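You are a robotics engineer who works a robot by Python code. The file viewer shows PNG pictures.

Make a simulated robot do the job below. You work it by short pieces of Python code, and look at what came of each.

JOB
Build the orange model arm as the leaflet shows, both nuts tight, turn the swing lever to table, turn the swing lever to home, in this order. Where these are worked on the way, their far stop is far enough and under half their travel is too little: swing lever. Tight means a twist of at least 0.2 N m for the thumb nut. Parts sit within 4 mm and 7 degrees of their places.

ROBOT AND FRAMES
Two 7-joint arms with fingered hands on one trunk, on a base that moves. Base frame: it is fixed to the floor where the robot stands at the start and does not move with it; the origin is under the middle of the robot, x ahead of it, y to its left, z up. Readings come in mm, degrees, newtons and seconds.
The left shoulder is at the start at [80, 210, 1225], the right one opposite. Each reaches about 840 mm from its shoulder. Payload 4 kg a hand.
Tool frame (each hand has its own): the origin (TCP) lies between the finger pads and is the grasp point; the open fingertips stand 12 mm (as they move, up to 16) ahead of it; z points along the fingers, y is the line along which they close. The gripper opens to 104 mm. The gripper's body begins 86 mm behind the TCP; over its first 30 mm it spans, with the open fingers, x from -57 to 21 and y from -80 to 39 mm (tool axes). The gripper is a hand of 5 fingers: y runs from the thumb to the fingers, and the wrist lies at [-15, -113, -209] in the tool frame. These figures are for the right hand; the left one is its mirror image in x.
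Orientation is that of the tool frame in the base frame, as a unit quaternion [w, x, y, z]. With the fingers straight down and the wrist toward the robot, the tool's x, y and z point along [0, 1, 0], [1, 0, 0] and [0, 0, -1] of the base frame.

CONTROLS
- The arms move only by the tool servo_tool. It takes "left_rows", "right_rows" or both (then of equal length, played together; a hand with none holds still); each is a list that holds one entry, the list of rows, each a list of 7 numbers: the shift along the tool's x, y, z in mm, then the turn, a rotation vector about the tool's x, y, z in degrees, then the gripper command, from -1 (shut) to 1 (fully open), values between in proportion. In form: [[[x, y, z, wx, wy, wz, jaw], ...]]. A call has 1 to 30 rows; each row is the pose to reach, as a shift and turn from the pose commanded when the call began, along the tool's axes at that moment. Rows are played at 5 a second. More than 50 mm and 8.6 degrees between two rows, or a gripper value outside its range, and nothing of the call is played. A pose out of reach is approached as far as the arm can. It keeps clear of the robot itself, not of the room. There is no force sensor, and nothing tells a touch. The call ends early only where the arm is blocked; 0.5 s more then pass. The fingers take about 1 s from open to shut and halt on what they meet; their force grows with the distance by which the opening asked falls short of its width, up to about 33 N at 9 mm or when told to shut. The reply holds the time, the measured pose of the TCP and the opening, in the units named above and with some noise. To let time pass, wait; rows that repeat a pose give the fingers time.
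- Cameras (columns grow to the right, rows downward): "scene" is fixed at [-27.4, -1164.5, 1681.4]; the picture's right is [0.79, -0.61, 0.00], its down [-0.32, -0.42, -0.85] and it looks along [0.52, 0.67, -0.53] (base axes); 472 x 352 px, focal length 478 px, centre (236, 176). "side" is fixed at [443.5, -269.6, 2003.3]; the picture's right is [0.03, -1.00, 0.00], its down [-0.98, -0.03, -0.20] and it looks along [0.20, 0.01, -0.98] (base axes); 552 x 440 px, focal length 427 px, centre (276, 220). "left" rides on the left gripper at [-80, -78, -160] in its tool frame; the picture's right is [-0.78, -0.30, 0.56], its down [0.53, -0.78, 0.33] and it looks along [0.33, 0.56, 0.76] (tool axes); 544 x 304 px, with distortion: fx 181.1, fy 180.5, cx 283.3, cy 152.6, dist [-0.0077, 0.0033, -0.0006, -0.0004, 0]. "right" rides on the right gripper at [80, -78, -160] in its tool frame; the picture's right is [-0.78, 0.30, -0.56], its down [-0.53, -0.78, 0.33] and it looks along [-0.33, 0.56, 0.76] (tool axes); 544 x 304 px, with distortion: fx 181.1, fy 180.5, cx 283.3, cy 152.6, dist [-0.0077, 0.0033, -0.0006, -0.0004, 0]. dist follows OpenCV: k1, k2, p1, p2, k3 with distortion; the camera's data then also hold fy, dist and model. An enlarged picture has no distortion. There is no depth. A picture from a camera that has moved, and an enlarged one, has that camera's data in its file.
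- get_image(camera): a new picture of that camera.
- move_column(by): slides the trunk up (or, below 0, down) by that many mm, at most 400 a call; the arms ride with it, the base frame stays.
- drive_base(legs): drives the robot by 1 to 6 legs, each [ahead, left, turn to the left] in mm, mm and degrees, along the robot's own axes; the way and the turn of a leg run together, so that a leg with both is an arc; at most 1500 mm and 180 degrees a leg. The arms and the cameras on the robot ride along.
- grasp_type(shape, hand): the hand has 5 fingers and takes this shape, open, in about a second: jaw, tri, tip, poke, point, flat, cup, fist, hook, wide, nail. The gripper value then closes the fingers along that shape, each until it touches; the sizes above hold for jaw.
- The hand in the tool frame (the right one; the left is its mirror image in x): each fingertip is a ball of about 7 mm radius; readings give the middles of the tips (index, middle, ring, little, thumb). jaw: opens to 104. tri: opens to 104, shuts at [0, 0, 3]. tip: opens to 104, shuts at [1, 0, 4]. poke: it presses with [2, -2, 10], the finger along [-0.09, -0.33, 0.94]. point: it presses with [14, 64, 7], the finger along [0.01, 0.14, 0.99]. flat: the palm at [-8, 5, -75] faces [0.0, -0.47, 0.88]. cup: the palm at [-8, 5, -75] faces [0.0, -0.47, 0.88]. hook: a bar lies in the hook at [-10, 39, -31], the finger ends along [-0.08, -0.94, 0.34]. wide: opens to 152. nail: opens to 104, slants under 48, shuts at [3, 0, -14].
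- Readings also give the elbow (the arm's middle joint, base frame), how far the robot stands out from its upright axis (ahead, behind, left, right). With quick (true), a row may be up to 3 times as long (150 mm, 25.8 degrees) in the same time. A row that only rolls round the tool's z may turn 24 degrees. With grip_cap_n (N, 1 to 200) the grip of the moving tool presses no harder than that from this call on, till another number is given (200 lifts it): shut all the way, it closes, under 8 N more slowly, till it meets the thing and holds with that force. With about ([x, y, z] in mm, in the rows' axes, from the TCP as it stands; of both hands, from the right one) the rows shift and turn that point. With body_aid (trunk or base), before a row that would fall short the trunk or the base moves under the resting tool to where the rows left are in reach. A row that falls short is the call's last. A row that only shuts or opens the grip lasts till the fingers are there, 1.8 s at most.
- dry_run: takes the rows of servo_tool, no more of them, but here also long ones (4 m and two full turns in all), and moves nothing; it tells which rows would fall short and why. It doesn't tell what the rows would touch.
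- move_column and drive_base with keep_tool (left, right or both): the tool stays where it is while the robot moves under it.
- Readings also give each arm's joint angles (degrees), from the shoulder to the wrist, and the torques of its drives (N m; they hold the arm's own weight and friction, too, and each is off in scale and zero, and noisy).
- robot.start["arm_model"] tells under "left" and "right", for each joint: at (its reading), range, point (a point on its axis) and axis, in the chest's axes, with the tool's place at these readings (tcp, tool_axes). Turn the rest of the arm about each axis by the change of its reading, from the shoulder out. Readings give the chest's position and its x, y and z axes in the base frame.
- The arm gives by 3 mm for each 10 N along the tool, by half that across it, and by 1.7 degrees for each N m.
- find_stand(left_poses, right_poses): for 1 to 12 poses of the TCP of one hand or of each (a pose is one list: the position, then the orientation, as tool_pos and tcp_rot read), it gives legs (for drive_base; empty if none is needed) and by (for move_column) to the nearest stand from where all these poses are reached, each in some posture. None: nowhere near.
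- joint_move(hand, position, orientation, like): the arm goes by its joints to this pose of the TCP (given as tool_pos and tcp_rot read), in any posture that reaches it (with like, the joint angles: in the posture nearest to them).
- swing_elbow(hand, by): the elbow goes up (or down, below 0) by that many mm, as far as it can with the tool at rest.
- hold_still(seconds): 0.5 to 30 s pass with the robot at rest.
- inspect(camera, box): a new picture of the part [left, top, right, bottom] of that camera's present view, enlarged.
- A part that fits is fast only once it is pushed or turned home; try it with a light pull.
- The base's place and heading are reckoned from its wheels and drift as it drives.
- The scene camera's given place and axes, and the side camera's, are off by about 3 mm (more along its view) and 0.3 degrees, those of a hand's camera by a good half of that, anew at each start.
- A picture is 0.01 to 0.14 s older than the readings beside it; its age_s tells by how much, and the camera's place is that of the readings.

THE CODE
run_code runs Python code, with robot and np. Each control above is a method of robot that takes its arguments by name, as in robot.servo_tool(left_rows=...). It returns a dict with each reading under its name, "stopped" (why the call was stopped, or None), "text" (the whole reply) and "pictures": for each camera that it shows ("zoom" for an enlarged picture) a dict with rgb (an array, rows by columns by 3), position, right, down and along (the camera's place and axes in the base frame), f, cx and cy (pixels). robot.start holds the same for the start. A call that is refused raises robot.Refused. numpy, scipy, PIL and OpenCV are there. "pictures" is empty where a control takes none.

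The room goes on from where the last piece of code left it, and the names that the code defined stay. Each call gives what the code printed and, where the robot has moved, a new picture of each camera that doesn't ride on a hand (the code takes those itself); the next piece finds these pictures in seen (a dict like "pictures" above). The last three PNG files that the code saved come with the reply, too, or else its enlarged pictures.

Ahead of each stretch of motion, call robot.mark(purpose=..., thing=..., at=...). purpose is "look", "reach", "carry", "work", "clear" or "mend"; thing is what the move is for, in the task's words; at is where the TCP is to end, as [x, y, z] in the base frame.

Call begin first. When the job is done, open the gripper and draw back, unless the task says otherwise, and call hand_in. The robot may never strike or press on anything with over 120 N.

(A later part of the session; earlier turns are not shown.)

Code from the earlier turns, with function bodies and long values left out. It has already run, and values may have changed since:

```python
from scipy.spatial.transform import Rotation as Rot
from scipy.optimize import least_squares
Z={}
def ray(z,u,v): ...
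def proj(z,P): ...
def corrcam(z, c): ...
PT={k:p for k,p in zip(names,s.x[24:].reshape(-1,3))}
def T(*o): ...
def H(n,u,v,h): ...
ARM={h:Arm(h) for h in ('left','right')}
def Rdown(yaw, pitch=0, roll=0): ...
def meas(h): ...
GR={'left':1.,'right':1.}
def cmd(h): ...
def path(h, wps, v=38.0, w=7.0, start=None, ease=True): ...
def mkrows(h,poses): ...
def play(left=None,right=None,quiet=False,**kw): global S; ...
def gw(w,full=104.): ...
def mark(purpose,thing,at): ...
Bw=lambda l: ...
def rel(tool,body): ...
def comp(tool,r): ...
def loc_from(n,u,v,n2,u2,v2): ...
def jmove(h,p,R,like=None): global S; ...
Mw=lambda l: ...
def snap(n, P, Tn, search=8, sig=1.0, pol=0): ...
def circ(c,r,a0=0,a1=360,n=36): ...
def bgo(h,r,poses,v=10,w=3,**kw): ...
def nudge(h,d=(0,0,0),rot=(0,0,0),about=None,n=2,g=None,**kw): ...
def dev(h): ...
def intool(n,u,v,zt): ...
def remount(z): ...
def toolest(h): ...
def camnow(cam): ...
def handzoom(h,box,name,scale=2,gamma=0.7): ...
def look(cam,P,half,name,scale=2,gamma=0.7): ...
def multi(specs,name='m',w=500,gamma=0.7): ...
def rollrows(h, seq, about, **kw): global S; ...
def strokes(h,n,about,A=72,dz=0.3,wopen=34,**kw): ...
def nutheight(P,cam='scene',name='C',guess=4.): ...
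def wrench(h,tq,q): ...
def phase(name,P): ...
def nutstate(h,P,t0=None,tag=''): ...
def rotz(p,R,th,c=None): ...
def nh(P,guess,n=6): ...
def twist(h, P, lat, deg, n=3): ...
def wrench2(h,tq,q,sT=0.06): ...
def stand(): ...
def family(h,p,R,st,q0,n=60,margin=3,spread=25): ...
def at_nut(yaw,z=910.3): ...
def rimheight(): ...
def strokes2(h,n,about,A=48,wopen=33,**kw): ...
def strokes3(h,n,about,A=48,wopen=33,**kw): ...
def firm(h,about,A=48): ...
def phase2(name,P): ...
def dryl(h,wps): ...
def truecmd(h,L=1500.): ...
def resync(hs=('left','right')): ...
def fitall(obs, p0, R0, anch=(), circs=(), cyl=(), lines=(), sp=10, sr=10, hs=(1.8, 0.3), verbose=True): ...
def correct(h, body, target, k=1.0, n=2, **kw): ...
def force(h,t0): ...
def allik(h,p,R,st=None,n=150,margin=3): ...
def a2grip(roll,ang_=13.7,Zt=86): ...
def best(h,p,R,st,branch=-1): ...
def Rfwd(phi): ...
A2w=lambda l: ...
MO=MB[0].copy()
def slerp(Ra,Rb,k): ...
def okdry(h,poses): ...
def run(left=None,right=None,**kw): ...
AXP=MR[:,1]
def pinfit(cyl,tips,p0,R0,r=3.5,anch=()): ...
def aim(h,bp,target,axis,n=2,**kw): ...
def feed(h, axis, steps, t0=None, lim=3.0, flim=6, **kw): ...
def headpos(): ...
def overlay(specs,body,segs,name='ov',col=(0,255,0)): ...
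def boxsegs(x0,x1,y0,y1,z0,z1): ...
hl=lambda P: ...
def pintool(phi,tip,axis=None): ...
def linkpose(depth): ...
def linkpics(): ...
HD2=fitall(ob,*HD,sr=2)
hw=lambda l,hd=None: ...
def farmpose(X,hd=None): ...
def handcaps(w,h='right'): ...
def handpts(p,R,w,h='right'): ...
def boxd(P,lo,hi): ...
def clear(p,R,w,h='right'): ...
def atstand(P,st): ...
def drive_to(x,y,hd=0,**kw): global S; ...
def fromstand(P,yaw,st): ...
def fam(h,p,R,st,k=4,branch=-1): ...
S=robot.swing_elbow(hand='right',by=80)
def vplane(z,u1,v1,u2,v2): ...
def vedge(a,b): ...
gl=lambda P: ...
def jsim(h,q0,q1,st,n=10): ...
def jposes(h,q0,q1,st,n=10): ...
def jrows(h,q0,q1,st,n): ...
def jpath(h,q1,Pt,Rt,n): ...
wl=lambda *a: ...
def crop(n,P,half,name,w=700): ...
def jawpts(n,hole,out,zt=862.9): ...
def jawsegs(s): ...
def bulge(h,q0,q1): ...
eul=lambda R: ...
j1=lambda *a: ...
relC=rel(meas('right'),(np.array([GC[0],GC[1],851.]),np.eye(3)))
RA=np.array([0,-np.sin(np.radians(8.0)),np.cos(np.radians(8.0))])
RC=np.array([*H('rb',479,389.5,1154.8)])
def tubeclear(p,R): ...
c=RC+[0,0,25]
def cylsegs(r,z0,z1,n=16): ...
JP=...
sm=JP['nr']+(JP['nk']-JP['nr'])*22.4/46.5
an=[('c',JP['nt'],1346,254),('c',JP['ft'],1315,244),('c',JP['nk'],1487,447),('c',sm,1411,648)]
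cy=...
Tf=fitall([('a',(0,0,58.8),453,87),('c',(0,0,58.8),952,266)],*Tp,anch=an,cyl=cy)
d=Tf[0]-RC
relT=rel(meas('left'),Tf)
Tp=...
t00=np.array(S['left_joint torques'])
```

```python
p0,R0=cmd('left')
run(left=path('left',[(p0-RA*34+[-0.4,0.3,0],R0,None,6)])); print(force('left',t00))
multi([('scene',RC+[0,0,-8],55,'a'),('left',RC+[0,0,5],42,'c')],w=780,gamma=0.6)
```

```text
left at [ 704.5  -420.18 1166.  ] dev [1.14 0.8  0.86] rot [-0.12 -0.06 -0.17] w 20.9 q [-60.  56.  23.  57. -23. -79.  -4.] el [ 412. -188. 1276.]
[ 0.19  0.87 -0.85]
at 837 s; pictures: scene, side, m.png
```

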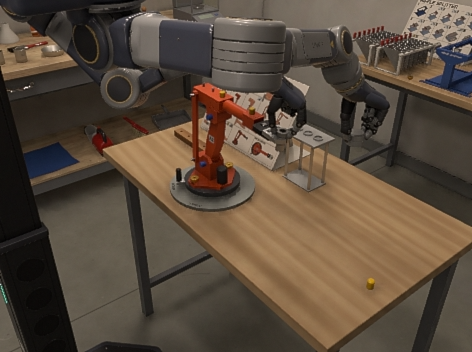

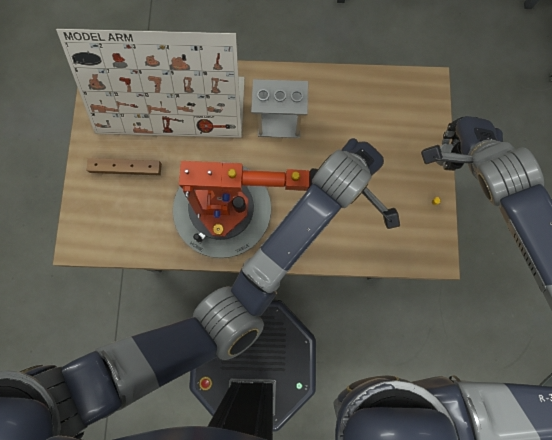

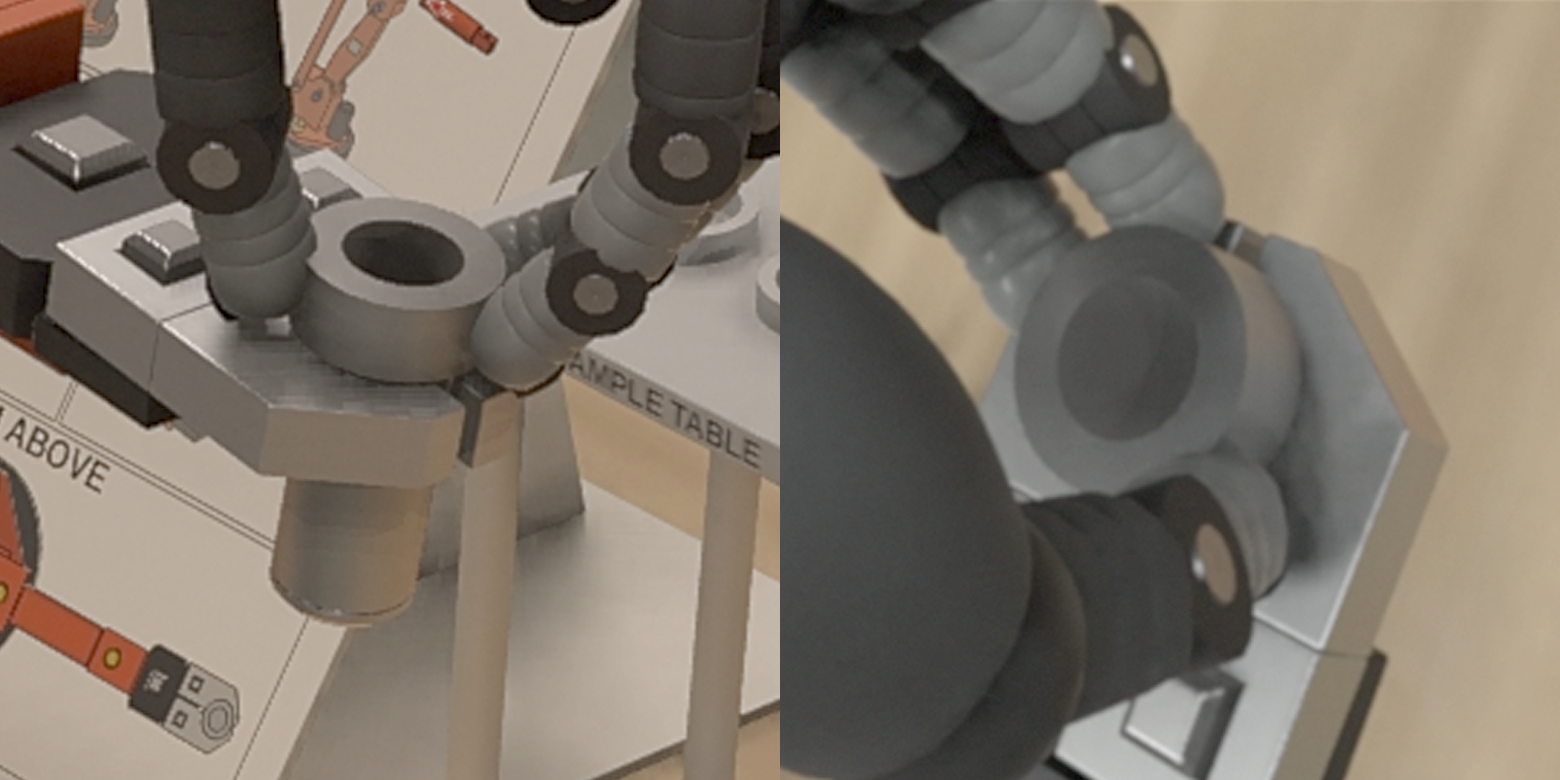

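```python
p0,R0=cmd('left')
mark('clear','sample tube',p0+RA*50)
play(left=[(p0,R0,gw(30)),(p0,R0,gw(40)),(p0,R0,gw(42)),(p0,R0,gw(42))]+path('left',[(p0+RA*16,R0,gw(42),9),(p0+[0,0,55],R0,gw(44),25)],start=(p0,R0,gw(42))))
multi([('scene',RC+[0,25,-8],70,'a'),('left',RC+[0,15,0],55,'c')],w=780,gamma=0.6)
LV=np.array(PT['lever']); print(LV,AXP)
def lev(a,z=912.): 
    d=Rot.from_euler('z',a,degrees=True).as_matrix()@(LV-[AXP[0],AXP[1],0]); return np.array([AXP[0]+d[0],AXP[1]+d[1],z])
st=stand()
for yw in (-90,-70,-50):
    for ro in (-45,45):
        R=Rdown(yw,0,ro)
        if R[0,2]>0: print(yw,ro,R[:,2].round(2),best('left',lev(0),R,st),best('left',lev(62),R,st))
```

```text
left at [ 702.86 -421.64 1222.1 ] dev [-0.5  -0.65  1.96] rot [-0.12 -0.06 -0.17] w 42.9 q [-60.  61.  22.  58. -24. -86.  -5.] el [ 421. -199. 1296.]
[613.94 -65.33 926.38] [ 1.   -0.01  0.  ]
-90 45 [ 0.71  0.   -0.71] [  81.   42. -142.   82. -153.   -5.  126.  316.  232. 1246.] None
-70 45 [ 0.66  0.24 -0.71] None None
-50 45 [ 0.54  0.45 -0.71] [  51.   39. -145.   84.  -41.  -60.   57.  412.  184. 1234.] None
at 841 s; pictures: scene, side, m.png
```

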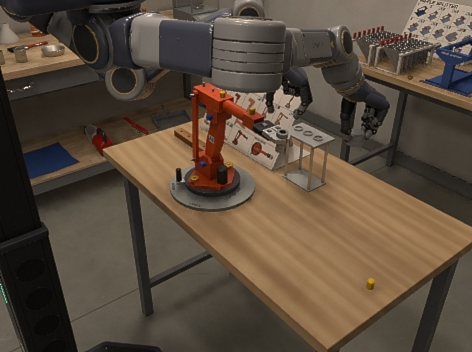

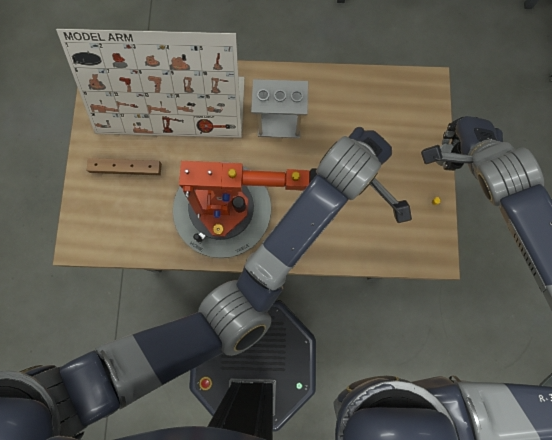

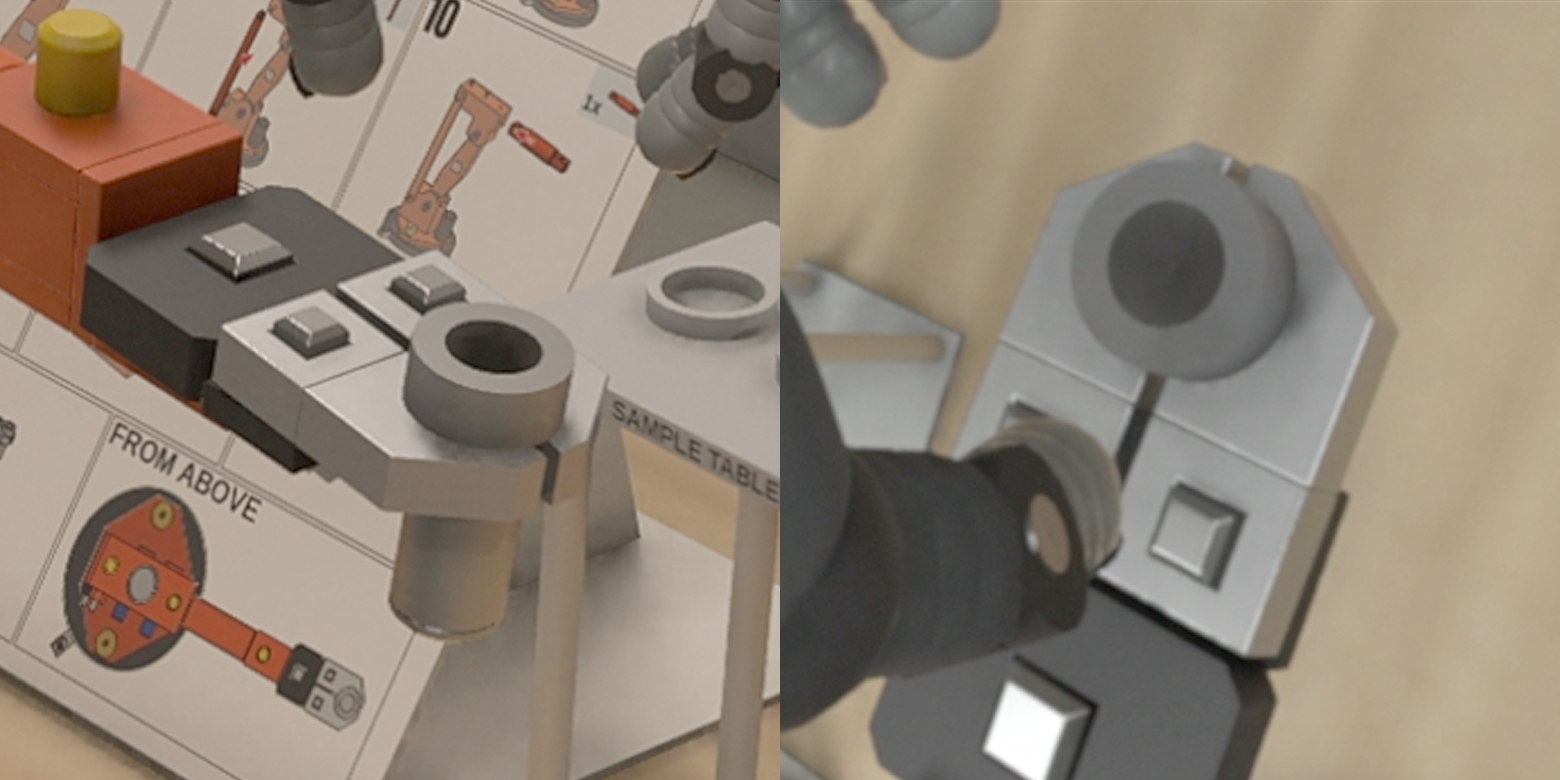

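```python
def lev(a,z=912.): 
    d=Rot.from_euler('z',a,degrees=True).as_matrix()@(LV-[MO[0],MO[1],0]); return np.array([MO[0]+d[0],MO[1]+d[1],z])
print(lev(0),lev(30),lev(60))
def marg(h,p,R,st):
    o=allik(h,p,R,st,n=60,margin=0)
    if not len(o): return None
    o=o[(o[:,7]<520)&(o[:,9]>1000)]
    out=[]
    rg=np.degrees(ARM[h].rng)
    for br in (-1,1):
        oo=o[np.sign(o[:,5])==br]
        if len(oo):
            m=np.minimum(oo[:,:7]-rg[:,0],rg[:,1]-oo[:,:7]).min(1); out.append((int(m.max()),oo[m.argmax()].round().astype(int).tolist()))
    return out
for zc in (1456,1330):
    s_=(st[0],st[1],st[2],zc); print(zc)
    for yw,pi,ro in ((-90,0,35),(-70,0,30),(-50,15,25),(-25,25,10),(0,25,0)):
        R=Rdown(yw,pi,ro); print(' L',yw,pi,ro,R[:,2].round(2),R[:,1].round(2)); 
        for a in (0,62): print('      ',marg('left',lev(a),R,s_))
```

```text
[613.94 -65.33 912.  ] [ 599.84 -117.24  912.  ] [ 613.58 -169.24  912.  ]
1456
 L -90 0 35 [ 0.57  0.   -0.82] [ 0. -1.  0.]
       [(15, [90, 35, -132, 83, 76, -21, -108, 281, 202, 1218]), (12, [80, 42, -134, 83, -100, 12, 78, 317, 229, 1241])]
       [(15, [49, 41, -131, 82, -14, -15, 10, 419, 188, 1239]), (19, [76, 23, -127, 82, -144, 20, 110, 311, 149, 1185])]
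 L -70 0 30 [ 0.47  0.17 -0.87] [ 0.34 -0.94  0.  ]
       [(9, [-96, 34, 137, 88, 28, -60, -142, 266, -157, 1215]), (7, [-86, 39, 137, 88, -157, 63, 30, 300, -183, 1234])]
       [(20, [53, 32, -127, 83, -16, -31, 17, 385, 164, 1207]), (5, [24, 53, -138, 83, 159, 41, -116, 519, 136, 1289])]
 L -50 15 25 [ 0.47  0.09 -0.88] [ 0.62 -0.74  0.26]
       [(0, [83, 38, -146, 85, -63, -22, 75, 307, 218, 1231]), (0, [95, 34, -147, 85, 119, 15, -117, 269, 198, 1216])]
       [(10, [41, 37, -137, 81, -44, -46, 79, 432, 159, 1227]), (10, [42, 37, -136, 81, 135, 46, -102, 427, 160, 1224])]
 L -25 25 10 [ 0.45 -0.02 -0.89] [ 0.82 -0.38  0.42]
       None
       [(9, [38, 34, -138, 77, -49, -60, 107, 428, 142, 1215]), (9, [38, 34, -138, 77, 131, 60, -72, 429, 142, 1215])]
 L 0 25 0 [ 0.42  0.   -0.91] [0.91 0.   0.42]
       None
       [(17, [49, 18, -130, 73, -55, -64, 109, 351, 108, 1174]), (19, [38, 23, -127, 73, 132, 69, -67, 386, 111, 1184])]
1330
 L -90 0 35 [ 0.57  0.   -0.82] [ 0. -1.  0.]
       [(14, [71, 65, -133, 108, 34, -15, -33, 371, 287, 1214]), (19, [83, 52, -128, 108, -126, 27, 113, 307, 264, 1155])]
       [(25, [73, 31, -121, 106, 28, -40, -52, 326, 180, 1078]), (13, [84, 23, -124, 106, -150, 45, 116, 293, 149, 1058])]
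 L -70 0 30 [ 0.47  0.17 -0.87] [ 0.34 -0.94  0.  ]
       [(17, [82, 47, -130, 113, 17, -36, -19, 311, 249, 1136]), (7, [93, 39, -130, 113, -157, 40, 144, 270, 216, 1104])]
       [(27, [56, 36, -120, 108, 2, -50, -2, 384, 184, 1094])]
 L -50 15 25 [ 0.47  0.09 -0.88] [ 0.62 -0.74  0.26]
       [(5, [85, 50, -141, 112, -25, -31, 40, 303, 259, 1147]), (4, [75, 56, -142, 112, 148, 36, -124, 350, 272, 1175])]
       [(15, [58, 38, -131, 107, -27, -51, 44, 387, 194, 1102]), (10, [61, 36, -132, 107, 153, 49, -139, 372, 190, 1094])]
 L -25 25 10 [ 0.45 -0.02 -0.89] [ 0.82 -0.38  0.42]
       None
       [(11, [40, 46, -135, 105, -34, -71, 91, 460, 177, 1133]), (10, [60, 34, -137, 105, 139, 60, -104, 373, 181, 1088])]
 L 0 25 0 [ 0.42  0.   -0.91] [0.91 0.   0.42]
       [(1, [63, 48, -146, 110, -39, -73, 105, 390, 235, 1142]), (1, [62, 49, -146, 110, 141, 74, -75, 393, 235, 1144])]
       [(20, [39, 32, -127, 101, -37, -83, 97, 418, 142, 1083]), (15, [32, 38, -127, 101, 148, 87, -78, 451, 138, 1101])]
at 841 s; pictures: none, as the robot has not moved
```

```python
for zc in (1456,1330):
    s_=(st[0],st[1],st[2],zc); print(zc)
    for yw,pi,ro in ((90,0,-40),(75,0,-35),(60,10,-30),(40,25,-20)):
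        R=Rdown(yw,pi,ro); print(' R',yw,pi,ro,R[:,2].round(2),R[:,1].round(2)); 
        for a in (0,62): print('      ',marg('right',lev(a),R,s_))
```

```text
1456
 R 90 0 -40 [ 0.64 -0.   -0.77] [0. 1. 0.]
       [(66, [-8, 5, -46, 68, -5, -20, -44, 317, -413, 1157]), (6, [-91, 55, 133, 68, -158, 40, 5, 281, -147, 1295])]
       [(19, [53, 31, -128, 80, -22, -17, 4, 389, -540, 1205]), (16, [43, 38, -131, 80, 145, 22, -150, 438, -542, 1229])]
 R 75 0 -35 [ 0.55 -0.15 -0.82] [0.26 0.97 0.  ]
       [(64, [-1, 14, -71, 67, -27, -34, 7, 372, -418, 1165]), (10, [-88, 9, 40, 67, 153, 27, 158, 291, -371, 1158])]
       [(22, [47, 28, -124, 81, -25, -32, 19, 395, -522, 1198]), (9, [-98, 49, 135, 81, -154, 41, 25, 253, -171, 1268])]
 R 60 10 -30 [ 0.51 -0.12 -0.85] [0.49 0.85 0.17]
       [(63, [1, 17, -80, 65, -42, -40, 44, 385, -421, 1168]), (24, [2, 19, -85, 65, 140, 41, -133, 399, -423, 1173])]
       [(18, [54, 24, -129, 79, -43, -34, 46, 368, -515, 1187]), (18, [47, 28, -128, 79, 138, 38, -128, 396, -519, 1197])]
 R 40 25 -20 [ 0.52 -0.01 -0.85] [0.69 0.58 0.42]
       [(57, [-3, 19, -89, 59, -56, -53, 88, 403, -413, 1174]), (57, [-24, 8, -47, 59, 106, 41, -100, 332, -403, 1157])]
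       [(12, [53, 22, -134, 74, -65, -46, 89, 368, -508, 1184]), (11, [23, 37, -136, 74, 135, 63, -76, 475, -487, 1227])]
1330
 R 90 0 -40 [ 0.64 -0.   -0.77] [0. 1. 0.]
       [(53, [-4, 4, -48, 93, 0, -44, -50, 312, -415, 1030])]
       [(17, [37, 58, -129, 105, -11, -37, 23, 504, -568, 1184]), (1, [99, 15, -140, 105, -162, 41, 116, 277, -492, 1045])]
 R 75 0 -35 [ 0.55 -0.15 -0.82] [0.26 0.97 0.  ]
       [(55, [-49, 7, -6, 91, -16, -52, -26, 315, -390, 1030]), (2, [-104, 11, 58, 91, 162, 49, 142, 274, -358, 1034])]
       [(28, [53, 31, -119, 105, -5, -50, -5, 387, -539, 1078])]
 R 60 10 -30 [ 0.51 -0.12 -0.85] [0.49 0.85 0.17]
       [(56, [-23, 6, -37, 91, -29, -50, 5, 321, -406, 1031]), (9, [10, 17, -82, 91, 155, 56, -161, 385, -433, 1043])]
       [(22, [45, 39, -124, 105, -20, -54, 36, 434, -550, 1105]), (4, [-92, 74, 141, 105, -159, 50, 26, 277, -108, 1265])]
 R 40 25 -20 [ 0.52 -0.01 -0.85] [0.69 0.58 0.42]
       [(59, [-42, 2, -21, 88, -54, -47, 45, 301, -412, 1030]), (37, [-21, 2, -43, 88, 126, 48, -134, 306, -414, 1030])]
       [(14, [40, 41, -132, 102, -39, -65, 77, 454, -542, 1113]), (1, [-106, 65, 141, 102, -132, 40, 42, 212, -138, 1215])]
at 841 s; pictures: none, as the robot has not moved
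```

```python
PM=H('hb',1285,370,1186.7); PRr=H('hb',890,353,1186.7); print(PM,PRr,HD2[0]+HD2[1]@[-29.1,0,68.1],HD2[0]+HD2[1]@[-74.9,0,68.1],HD2[1][:,2])
HZ=HD2[1][:,2]
Rc=Rdown(12); hC=PM+[0,0,11+22.3]
o=allik('right',hC,Rc,st,n=300); o=o[(o[:,5]<0)&(o[:,2]<0)]; print(np.round(o[::max(1,len(o)//8)]))
wlf=path('left',[(np.array([725,-300,1252.]),Rdown(-36)),(np.array([745,-60,1250.]),Rdown(-28)),(np.array([660,200,1180.]),Rdown(-20))])
wr=path('right',[(np.array([740,-420,1242.]),Rdown(-2)),(np.array([712,-170,1240.]),Rc),(hC,Rc,None,16)],v=34)
wr=[(*cmd('right'),GR['right'])]*4+wr
n=max(len(wlf),len(wr)); print(len(wlf),len(wr))
r=robot.dry_run(left_rows=[mkrows('left',wlf+[wlf[-1]]*(n-len(wlf)))],right_rows=[mkrows('right',wr+[wr[-1]]*(n-len(wr)))]); print(r['text'][:300])
print([clear(p,R,44,'left')[1] for p,R,g in wlf])
```

```text
[ 704.1  -132.44 1186.7 ] [ 704.71  -85.92 1186.7 ] [ 704.1  -130.1  1186.34] [ 704.86  -84.31 1186.01] [-0.01  0.01  1.  ]
[[  -3.  120. -131.   95.   76.  -46.   97.  555. -399. 1621.]
 [   8.  101. -106.   95.   61.  -66.   87.  591. -457. 1521.]
 [  11.   83.  -90.   95.   47.  -81.   76.  592. -471. 1422.]
 [   7.   64.  -71.   95.   31.  -93.   61.  566. -450. 1322.]
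 [   3.   55.  -60.   95.   21.  -97.   52.  542. -425. 1279.]
 [  -2.   50.  -51.   95.   14.  -99.   46.  524. -406. 1256.]
 [ -13.   43.  -34.   95.    2. -101.   35.  490. -366. 1227.]
 [ -23.   39.  -20.   95.   -5. -100.   28.  467. -337. 1215.]
 [ -36.   38.   -2.   95.  -15.  -99.   20.  438. -301. 1209.]]
19 21
every row is in reach
left fingertips at the last pose, as now bent (base frame): [[673.0, 192.0, 1176.0], [679.0, 209.0, 1176.0], [650.0, 236.0, 1235.0], [651.0, 247.0, 1241.0], [620.0, 220.0, 1177.0]]
right fingertips at the last pose, as now bent (base frame): [[721.0, -107.0, 1216.0], [723.0, -1
[16.8, 30.2, 41.5, 46.5, 46.5, 46.3, 46.1, 45.8, 45.4, 44.9, 52.0, 58.3, 74.1, 98.1, 125.3, 154.0, 184.8, 211.4, 217.7]
at 841 s; pictures: scene, side
```

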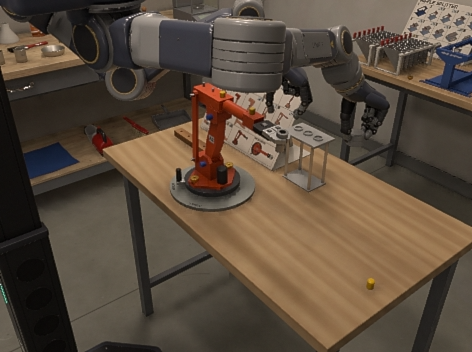

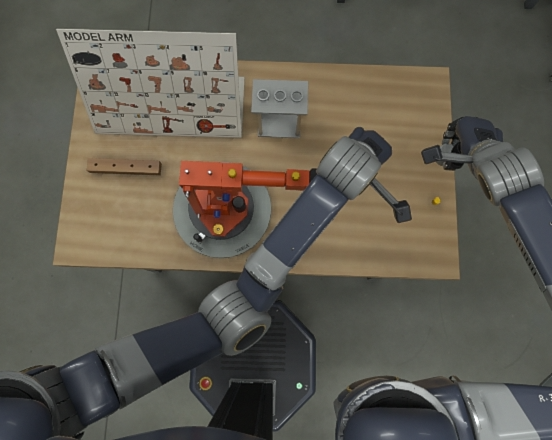

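```python
mark('carry','grey cap',hC-[0,0,22])
play(left=wlf,right=wr); print(S['right_fingertips'])
Cp=comp(meas('right'),relC); c=PM+[0,5,12]
multi([('scene',c,55,'a'),('side',c,55,'b'),('right',c,55,'c')],w=520,gamma=0.6)
CS=cylsegs(19,0,24.5)
overlay(['a','b','c'],Cp,CS); print(proj(Z['a'],PM),proj(Z['a'],PRr),proj(Z['c'],PM),proj(Z['c'],PRr))
```

```text
left at [ 660.94  200.73 1180.  ] dev [0.94 0.73 0.  ] rot [ 0.03 -0.25 -0.17] w 42.9 q [   3.   41.   54.  100.    4. -115.  -71.] el [ 480.   18. 1223.]
right at [ 704.83 -132.9  1219.2 ] dev [ 0.73 -0.46 -0.8 ] rot [ 0.09 -0.07  0.18] w 29.3 q [ 10.  93. -98.  96.  55. -74.  83.] el [ 603. -456. 1473.]
[[8.5, 22.4, 3.9], [-8.6, 20.1, 4.3], [-24.9, -4.6, -65.4], [-37.1, -5.8, -71.0], [0.3, -23.7, 2.5]]
[275.13 320.64] [151.92 257.27] [1290.08  285.13] [1133.51  142.78]
at 846 s; pictures: scene, side, m.png, ov.png
```

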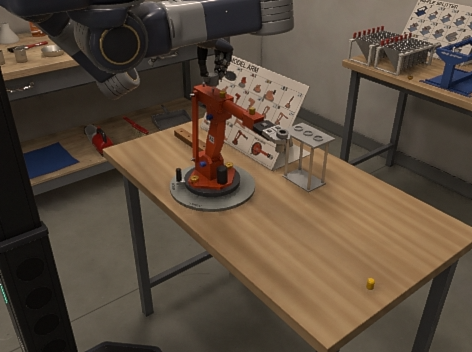

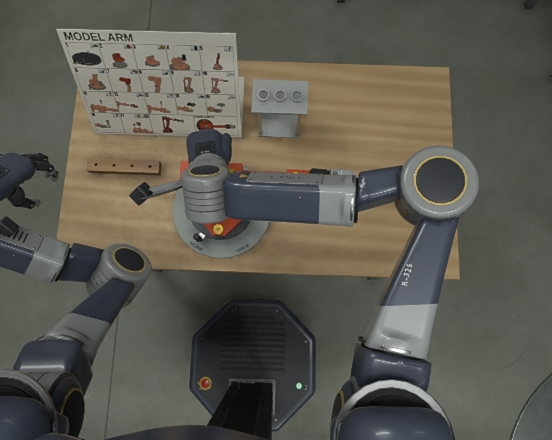

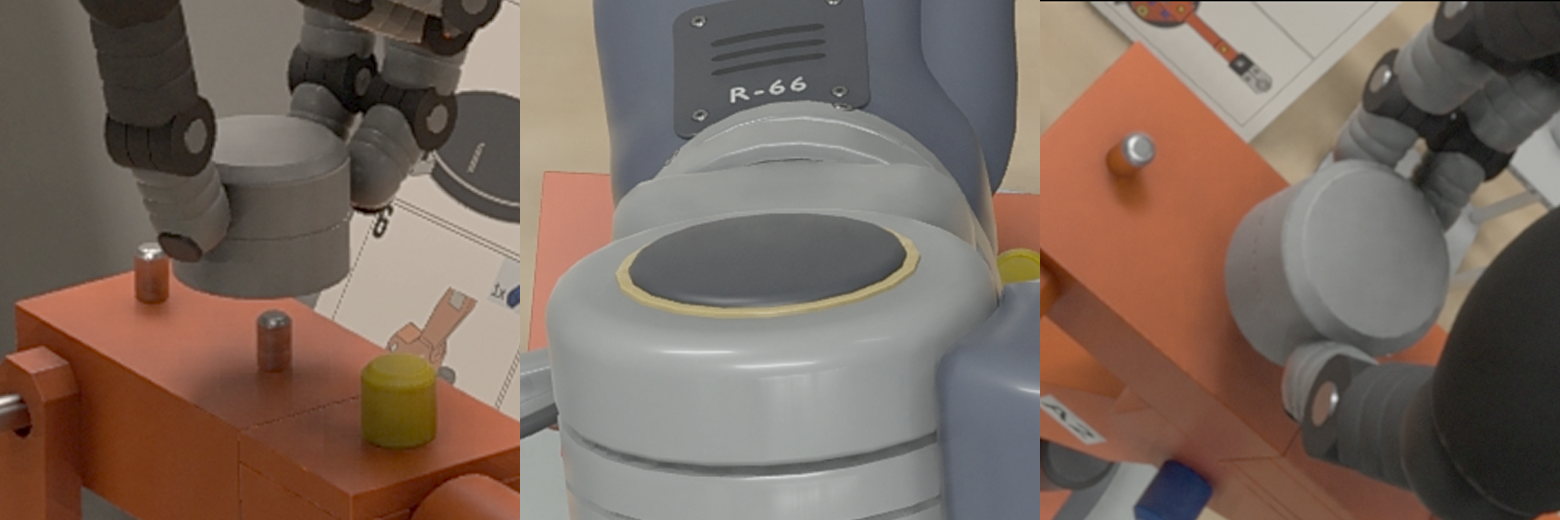

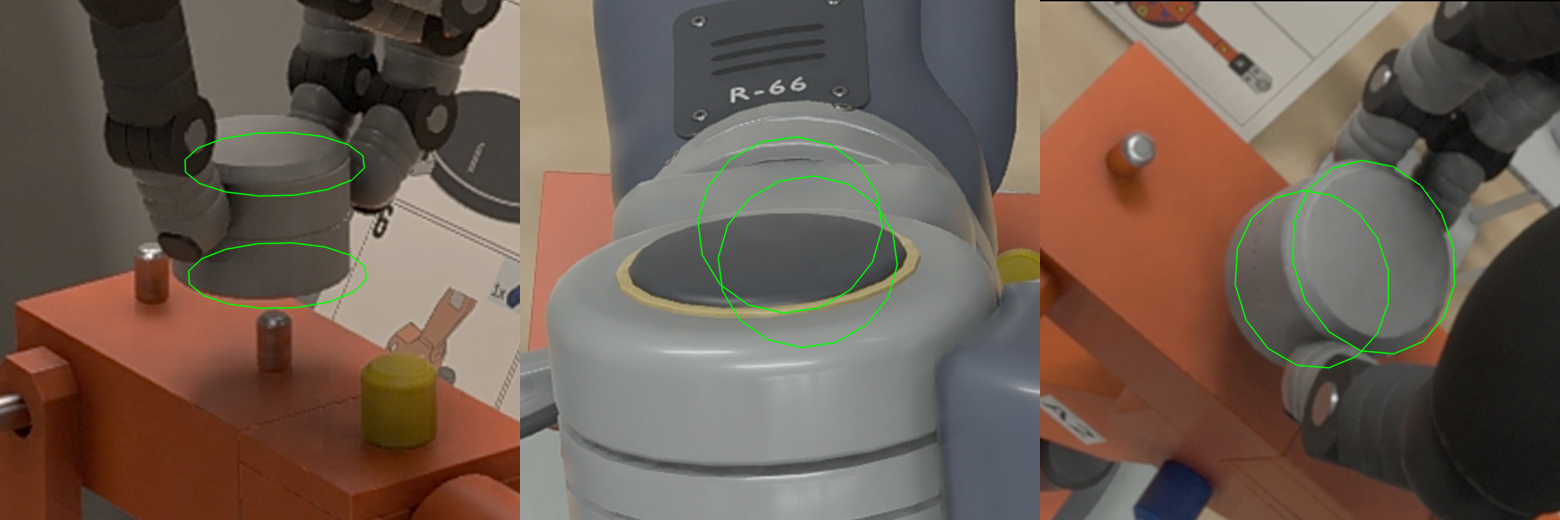

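```python
multi([('scene',c,45,'a'),('right',PM+[0,22,5],52,'c')],w=780,gamma=0.6)
hc1=H('hb',795,176,1175.6); hc2=H('hb',762,582,1175.6); hs2=H('hb',1478,615,1175.2); print(hc1,hc2,hs2)
for P in (hc1,hc2,hs2,PRr,PM): print(np.round(proj(Z['a'],P)),np.round(proj(Z['c'],P)))
```

```text
[ 729.98  -70.44 1175.6 ] [ 679.49  -70.33 1175.6 ] [ 678.24 -155.19 1175.2 ]
[293. 390.] [1020.  106.]
[-55. 484.] [774. 354.]
[353. 707.] [1254.  769.]
[192. 385.] [1021.  274.]
[418. 501.] [1271.  502.]
at 846 s; pictures: m.png
```

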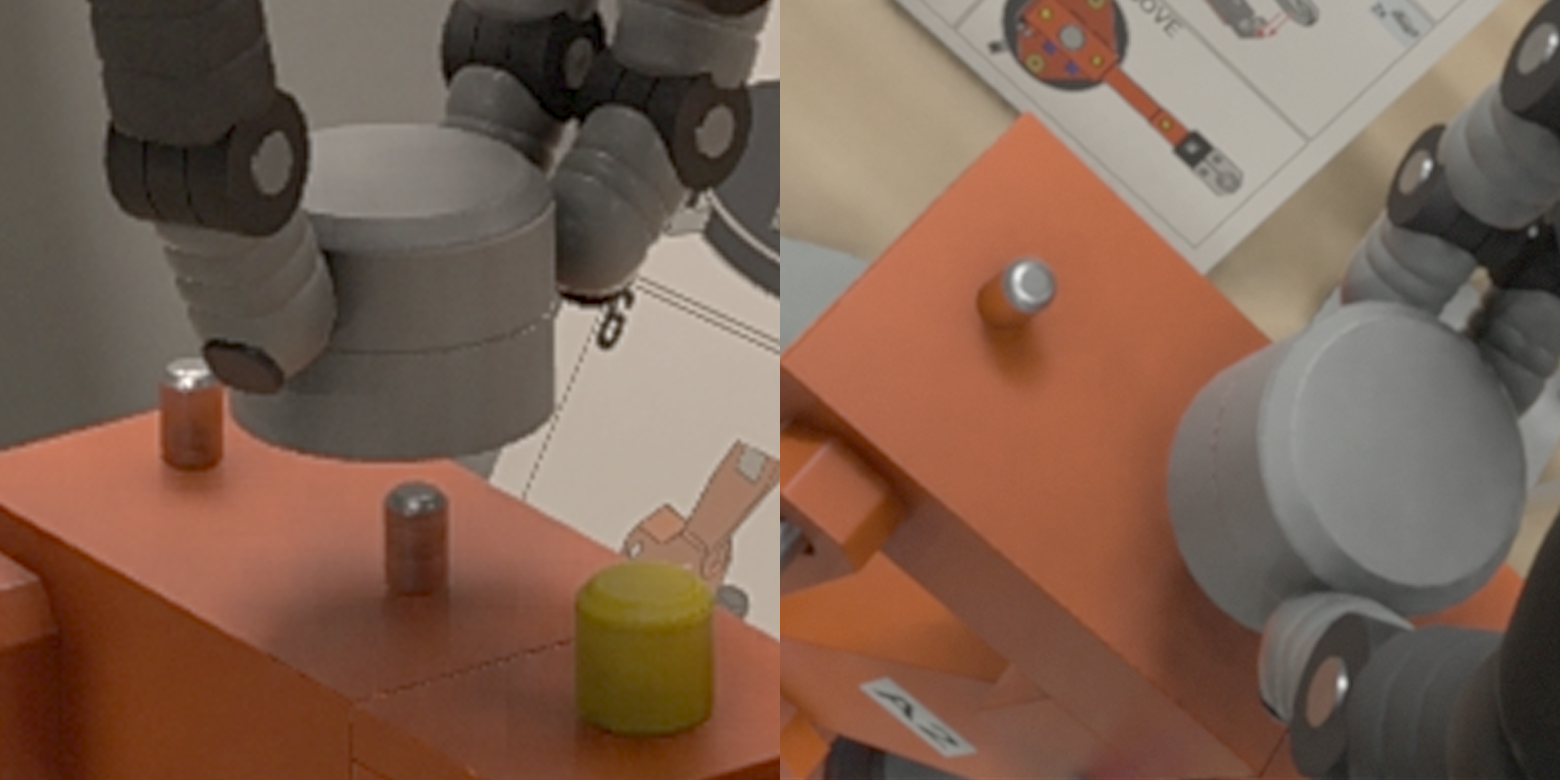

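```python
PM,e1=T('a',415,490,'hb',1285,370); PRr,e2=T('a',189,368,'hb',890,353); hs2,e3=T('a',352,702,'hb',1478,615); print(PM,e1,PRr,e2,hs2,e3)
zt=PRr[2]-11.1
hc1=H('hb',795,176,zt+0.4); hc2=H('hb',762,582,zt+0.2)
def capfit(rims,p0,R0,dims,anch=(),sr=2,sd=0.4,hs=(1.8,0.3)):
    # rims: (pic,(ri,zi),[(u,v)..]); dims: list of numbers indexed by ri,zi (None -> 0)
    hp=sorted(set(o[0] for o in rims if Z[o[0]]['cam'] in('left','right')))
    A=np.linspace(0,2*np.pi,361)
    def rr(x):
        R=Rot.from_rotvec(np.radians([x[3],x[4],0])).as_matrix()@R0; D=np.array(dims)+x[11:]; r=[]
        zz={n:corrcam(Z[n],x[5:11]) for n in hp}
        for n,(ri,zi),pts in rims:
            z=zz.get(n,Z[n]); c0=p0+x[:3]+R[:,2]*(0 if zi is None else D[zi])
            P=c0+D[ri]*(np.outer(np.cos(A),R[:,0])+np.outer(np.sin(A),R[:,1]))
            for u,v in pts:
                c,d=ray(z,u,v); d=d/np.linalg.norm(d); Q=P-c; Q=Q-np.outer(Q@d,d); i=np.linalg.norm(Q[:-1],axis=1).argmin()
                t=Q[(i+1)%360]-Q[(i-1)%360]; nn=np.cross(t,d); r.append(Q[i]@nn/np.linalg.norm(nn)/0.3)
        for n,P,u,v in anch:
            z=zz.get(n,Z[n]); P=np.array(P); d=(P-z['position'])@z['along']; r+=list((proj(z,P)-[u,v])*d/(z['f']*z['s'])/0.3)
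        return np.r_[r,x[:3]/10,x[3:5]/sr,x[5:11]/np.repeat(hs,3),x[11:]/sd]
    s=least_squares(rr,np.zeros(11+len(dims)),loss='soft_l1',diff_step=None,x_scale=1.0); x=s.x
    print('shift',x[:3],'tilt',x[3:5],'sd',np.sqrt(np.diag(np.linalg.inv(s.jac.T@s.jac)))[:5],'dims',np.array(dims)+x[11:],'cam',x[5:11],'\n res',np.round(rr(x)[:-len(x)]*0.3,1))
    return p0+x[:3],Rot.from_rotvec(np.radians([x[3],x[4],0])).as_matrix()@R0
rims=[('a',(0,None),[(232,405),(270,439),(330,456),(395,461),(460,455),(520,437),(553,410)]),('a',(0,2),[(350,251),(400,251),(450,245),(500,232),(540,212),(554,190)]),('a',(1,3),[(330,214),(400,217),(470,205)]),
('c',(0,None),[(1172,455),(1168,490),(1176,540),(1200,590),(1240,622),(1195,402)]),('c',(0,2),[(1257,440),(1262,400),(1280,355),(1262,490),(1285,550)]),('c',(1,3),[(1291,440),(1300,385),(1340,330),(1300,500),(1340,555),(1420,586),(1490,560),(1525,480),(1510,410)])]
an=[('c',hc1,1029,113),('c',PRr,1031,281),('c',hc2,779,360),('c',hs2,1263,777)]
Cf=capfit(rims,Cp[0]+[-2,2,2],Cp[1],[18.7,16.2,24.3,26.8],anch=an); print(Cf[0]-PM,Cf[1][:,2])
overlay(['a','c'],Cf,cylsegs(18.7,0,24.3,32))
```

```text
[ 703.59 -132.7  1188.27] [0.02, 0.02] [ 703.96  -86.49 1189.15] [0.03, 0.03] [ 678.07 -155.3  1175.89] [0.03, 0.03]
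shift [-0.17  0.21 -0.14] tilt [-1.37 -0.02] sd [0.31 0.3  0.26 0.54 0.59] dims [18.92 16.15 24.5  27.49] cam [ 0.09 -0.34  0.53  0.09 -0.14  0.01] 
 res [-0.2 -0.4 -0.   0.2  0.3  0.2 -0.2  0.   0.  -0.  -0.1 -0.1  0.2 -0.1  0.  -0.1 -0.   0.   0.1  0.4 -0.1 -0.  -0.1 -0.1  0.   0.   0.5 -0.1 -0.1  0.3  0.3  0.1 -0.4 -0.   0.3 -0.2 -0.  -0.3 -0.2
  0.   0.2  0.3 -0.5  0.1]
[-1.2   1.89 10.49] [-0.    0.02  1.  ]
at 846 s; pictures: ov.png
```

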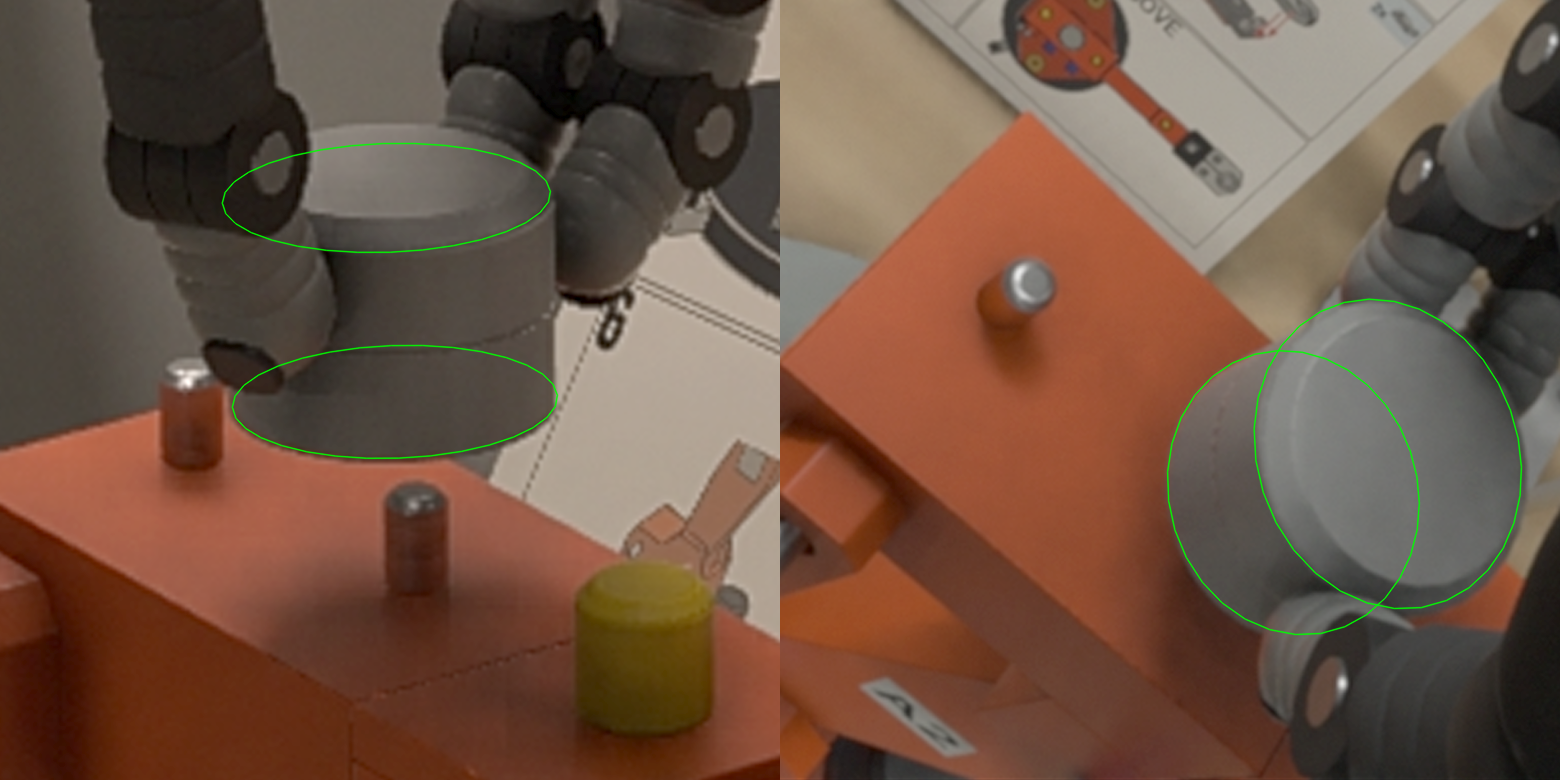

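```python
HZ=np.array([-0.005,-0.014,1.]); HZ/=np.linalg.norm(HZ)
relC=rel(meas('right'),Cf)
aim('right',Cf,PM+HZ*1.5,HZ,n=3)
Cp=comp(meas('right'),relC); print(Cp[0]-PM)
multi([('scene',PM+[0,5,6],45,'a'),('right',PM+[0,22,0],52,'c')],w=780,gamma=0.6)
overlay(['a','c'],(PM+HZ*1.5,Cp[1]),cylsegs(18.9,0,24.5,32))
print([np.round(proj(Z['c'],P)) for P in (hc1,PRr,hc2,hs2)],proj(Z['a'],PM))
```

```text
right at [ 704.58 -134.79 1210.9 ] dev [-0.68  0.33 -0.04] rot [-0.22  0.01  0.01] w 29.3 q [ 11.  92. -99.  98.  53. -72.  84.] el [ 599. -470. 1466.]
[-1.45  0.64  2.27]
[array([1033.,  100.]), array([1035.,  266.]), array([786., 350.]), array([1277.,  766.])] [416.56 451.92]
at 847 s; pictures: scene, side, m.png, ov.png
```

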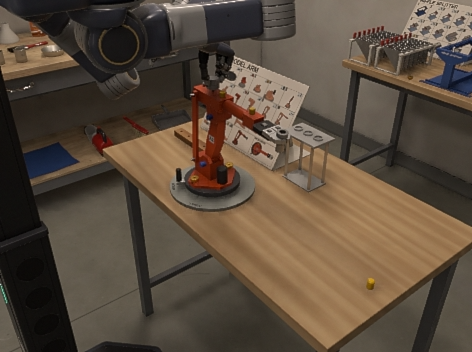

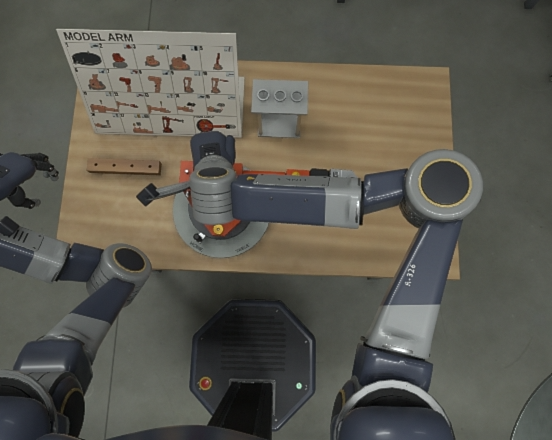

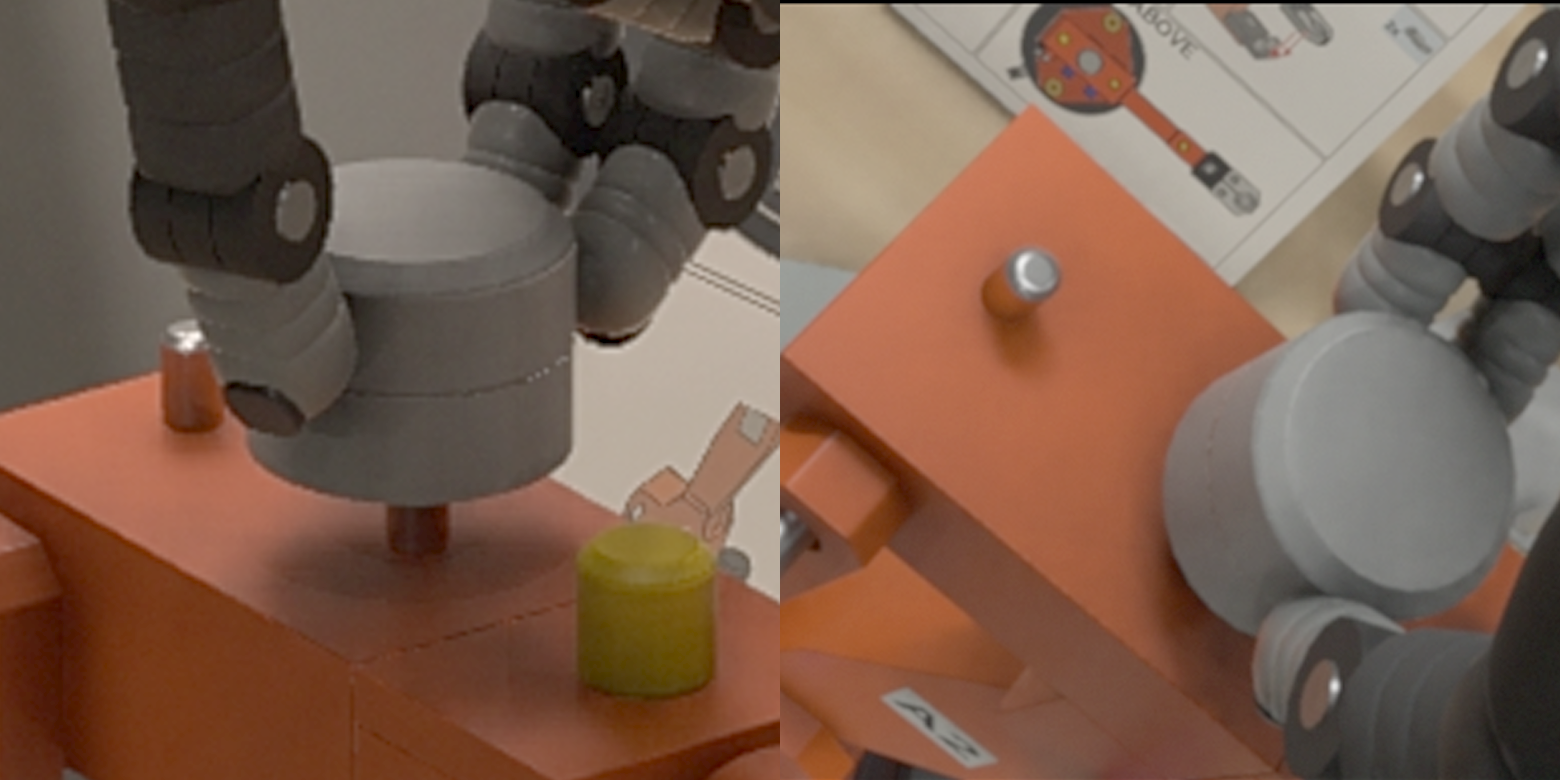

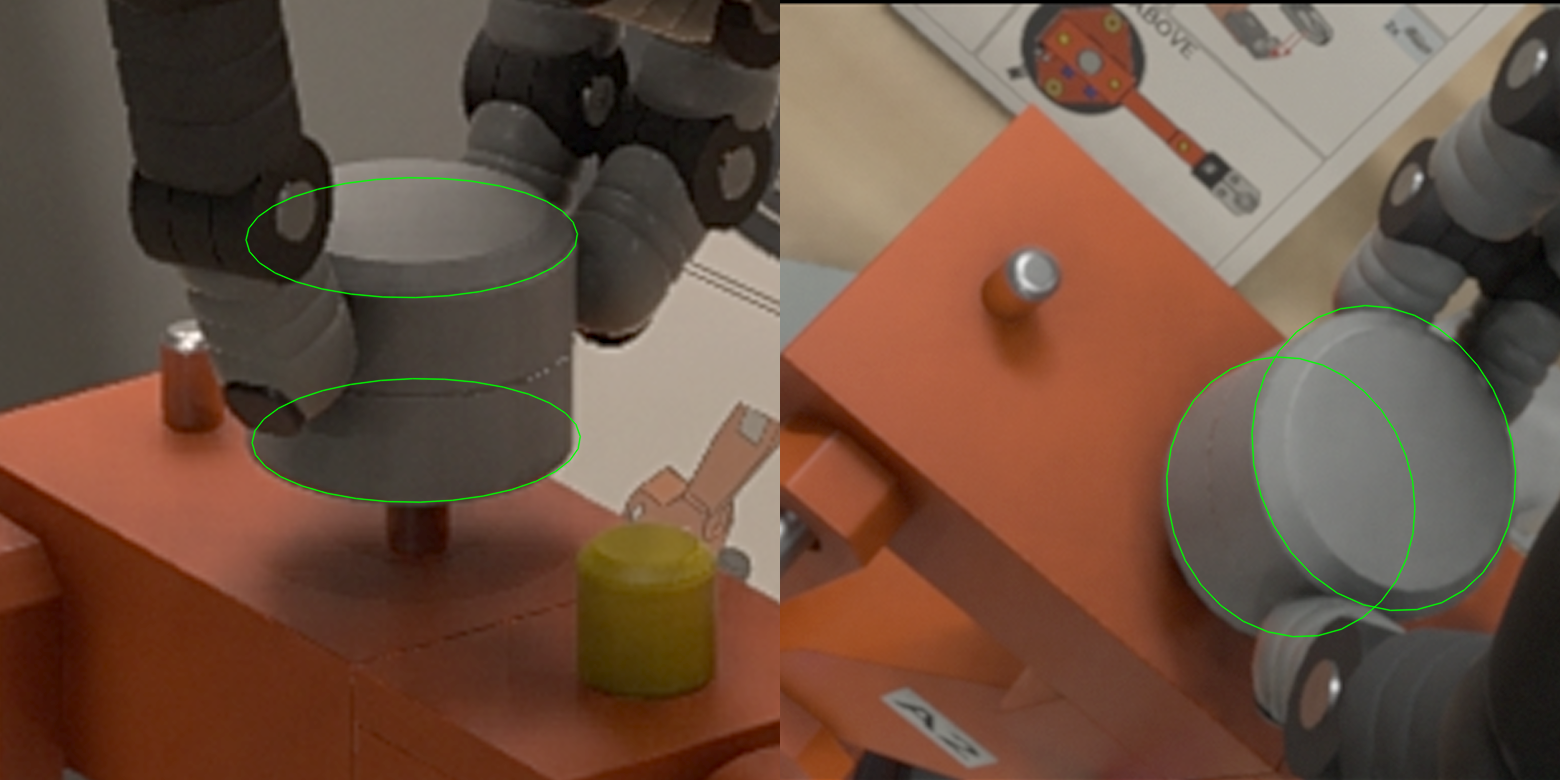

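```python
t00=np.array(S['right_joint torques'])
nudge('right',-HZ*7+[0.45,-0.25,0],n=3); f=force('right',t00); print(f, comp(meas('right'),relC)[0]-PM)
multi([('scene',PM+[0,5,6],45,'a'),('right',PM+[0,22,0],52,'c')],w=780,gamma=0.6)
overlay(['a','c'],(PM-HZ*5.5,Cp[1]),cylsegs(18.9,0,24.5,32))
```

```text
right at [ 705.25 -136.11 1205.3 ] dev [-0.5  -0.83  1.36] rot [-0.15  0.1   0.02] w 29.3 q [ 11.  91. -99.  97.  52. -71.  84.] el [ 601. -471. 1462.]
[ 0.15 -0.22 -0.36] [-0.81 -0.66 -3.33]
at 848 s; pictures: scene, side, m.png, ov.png
```

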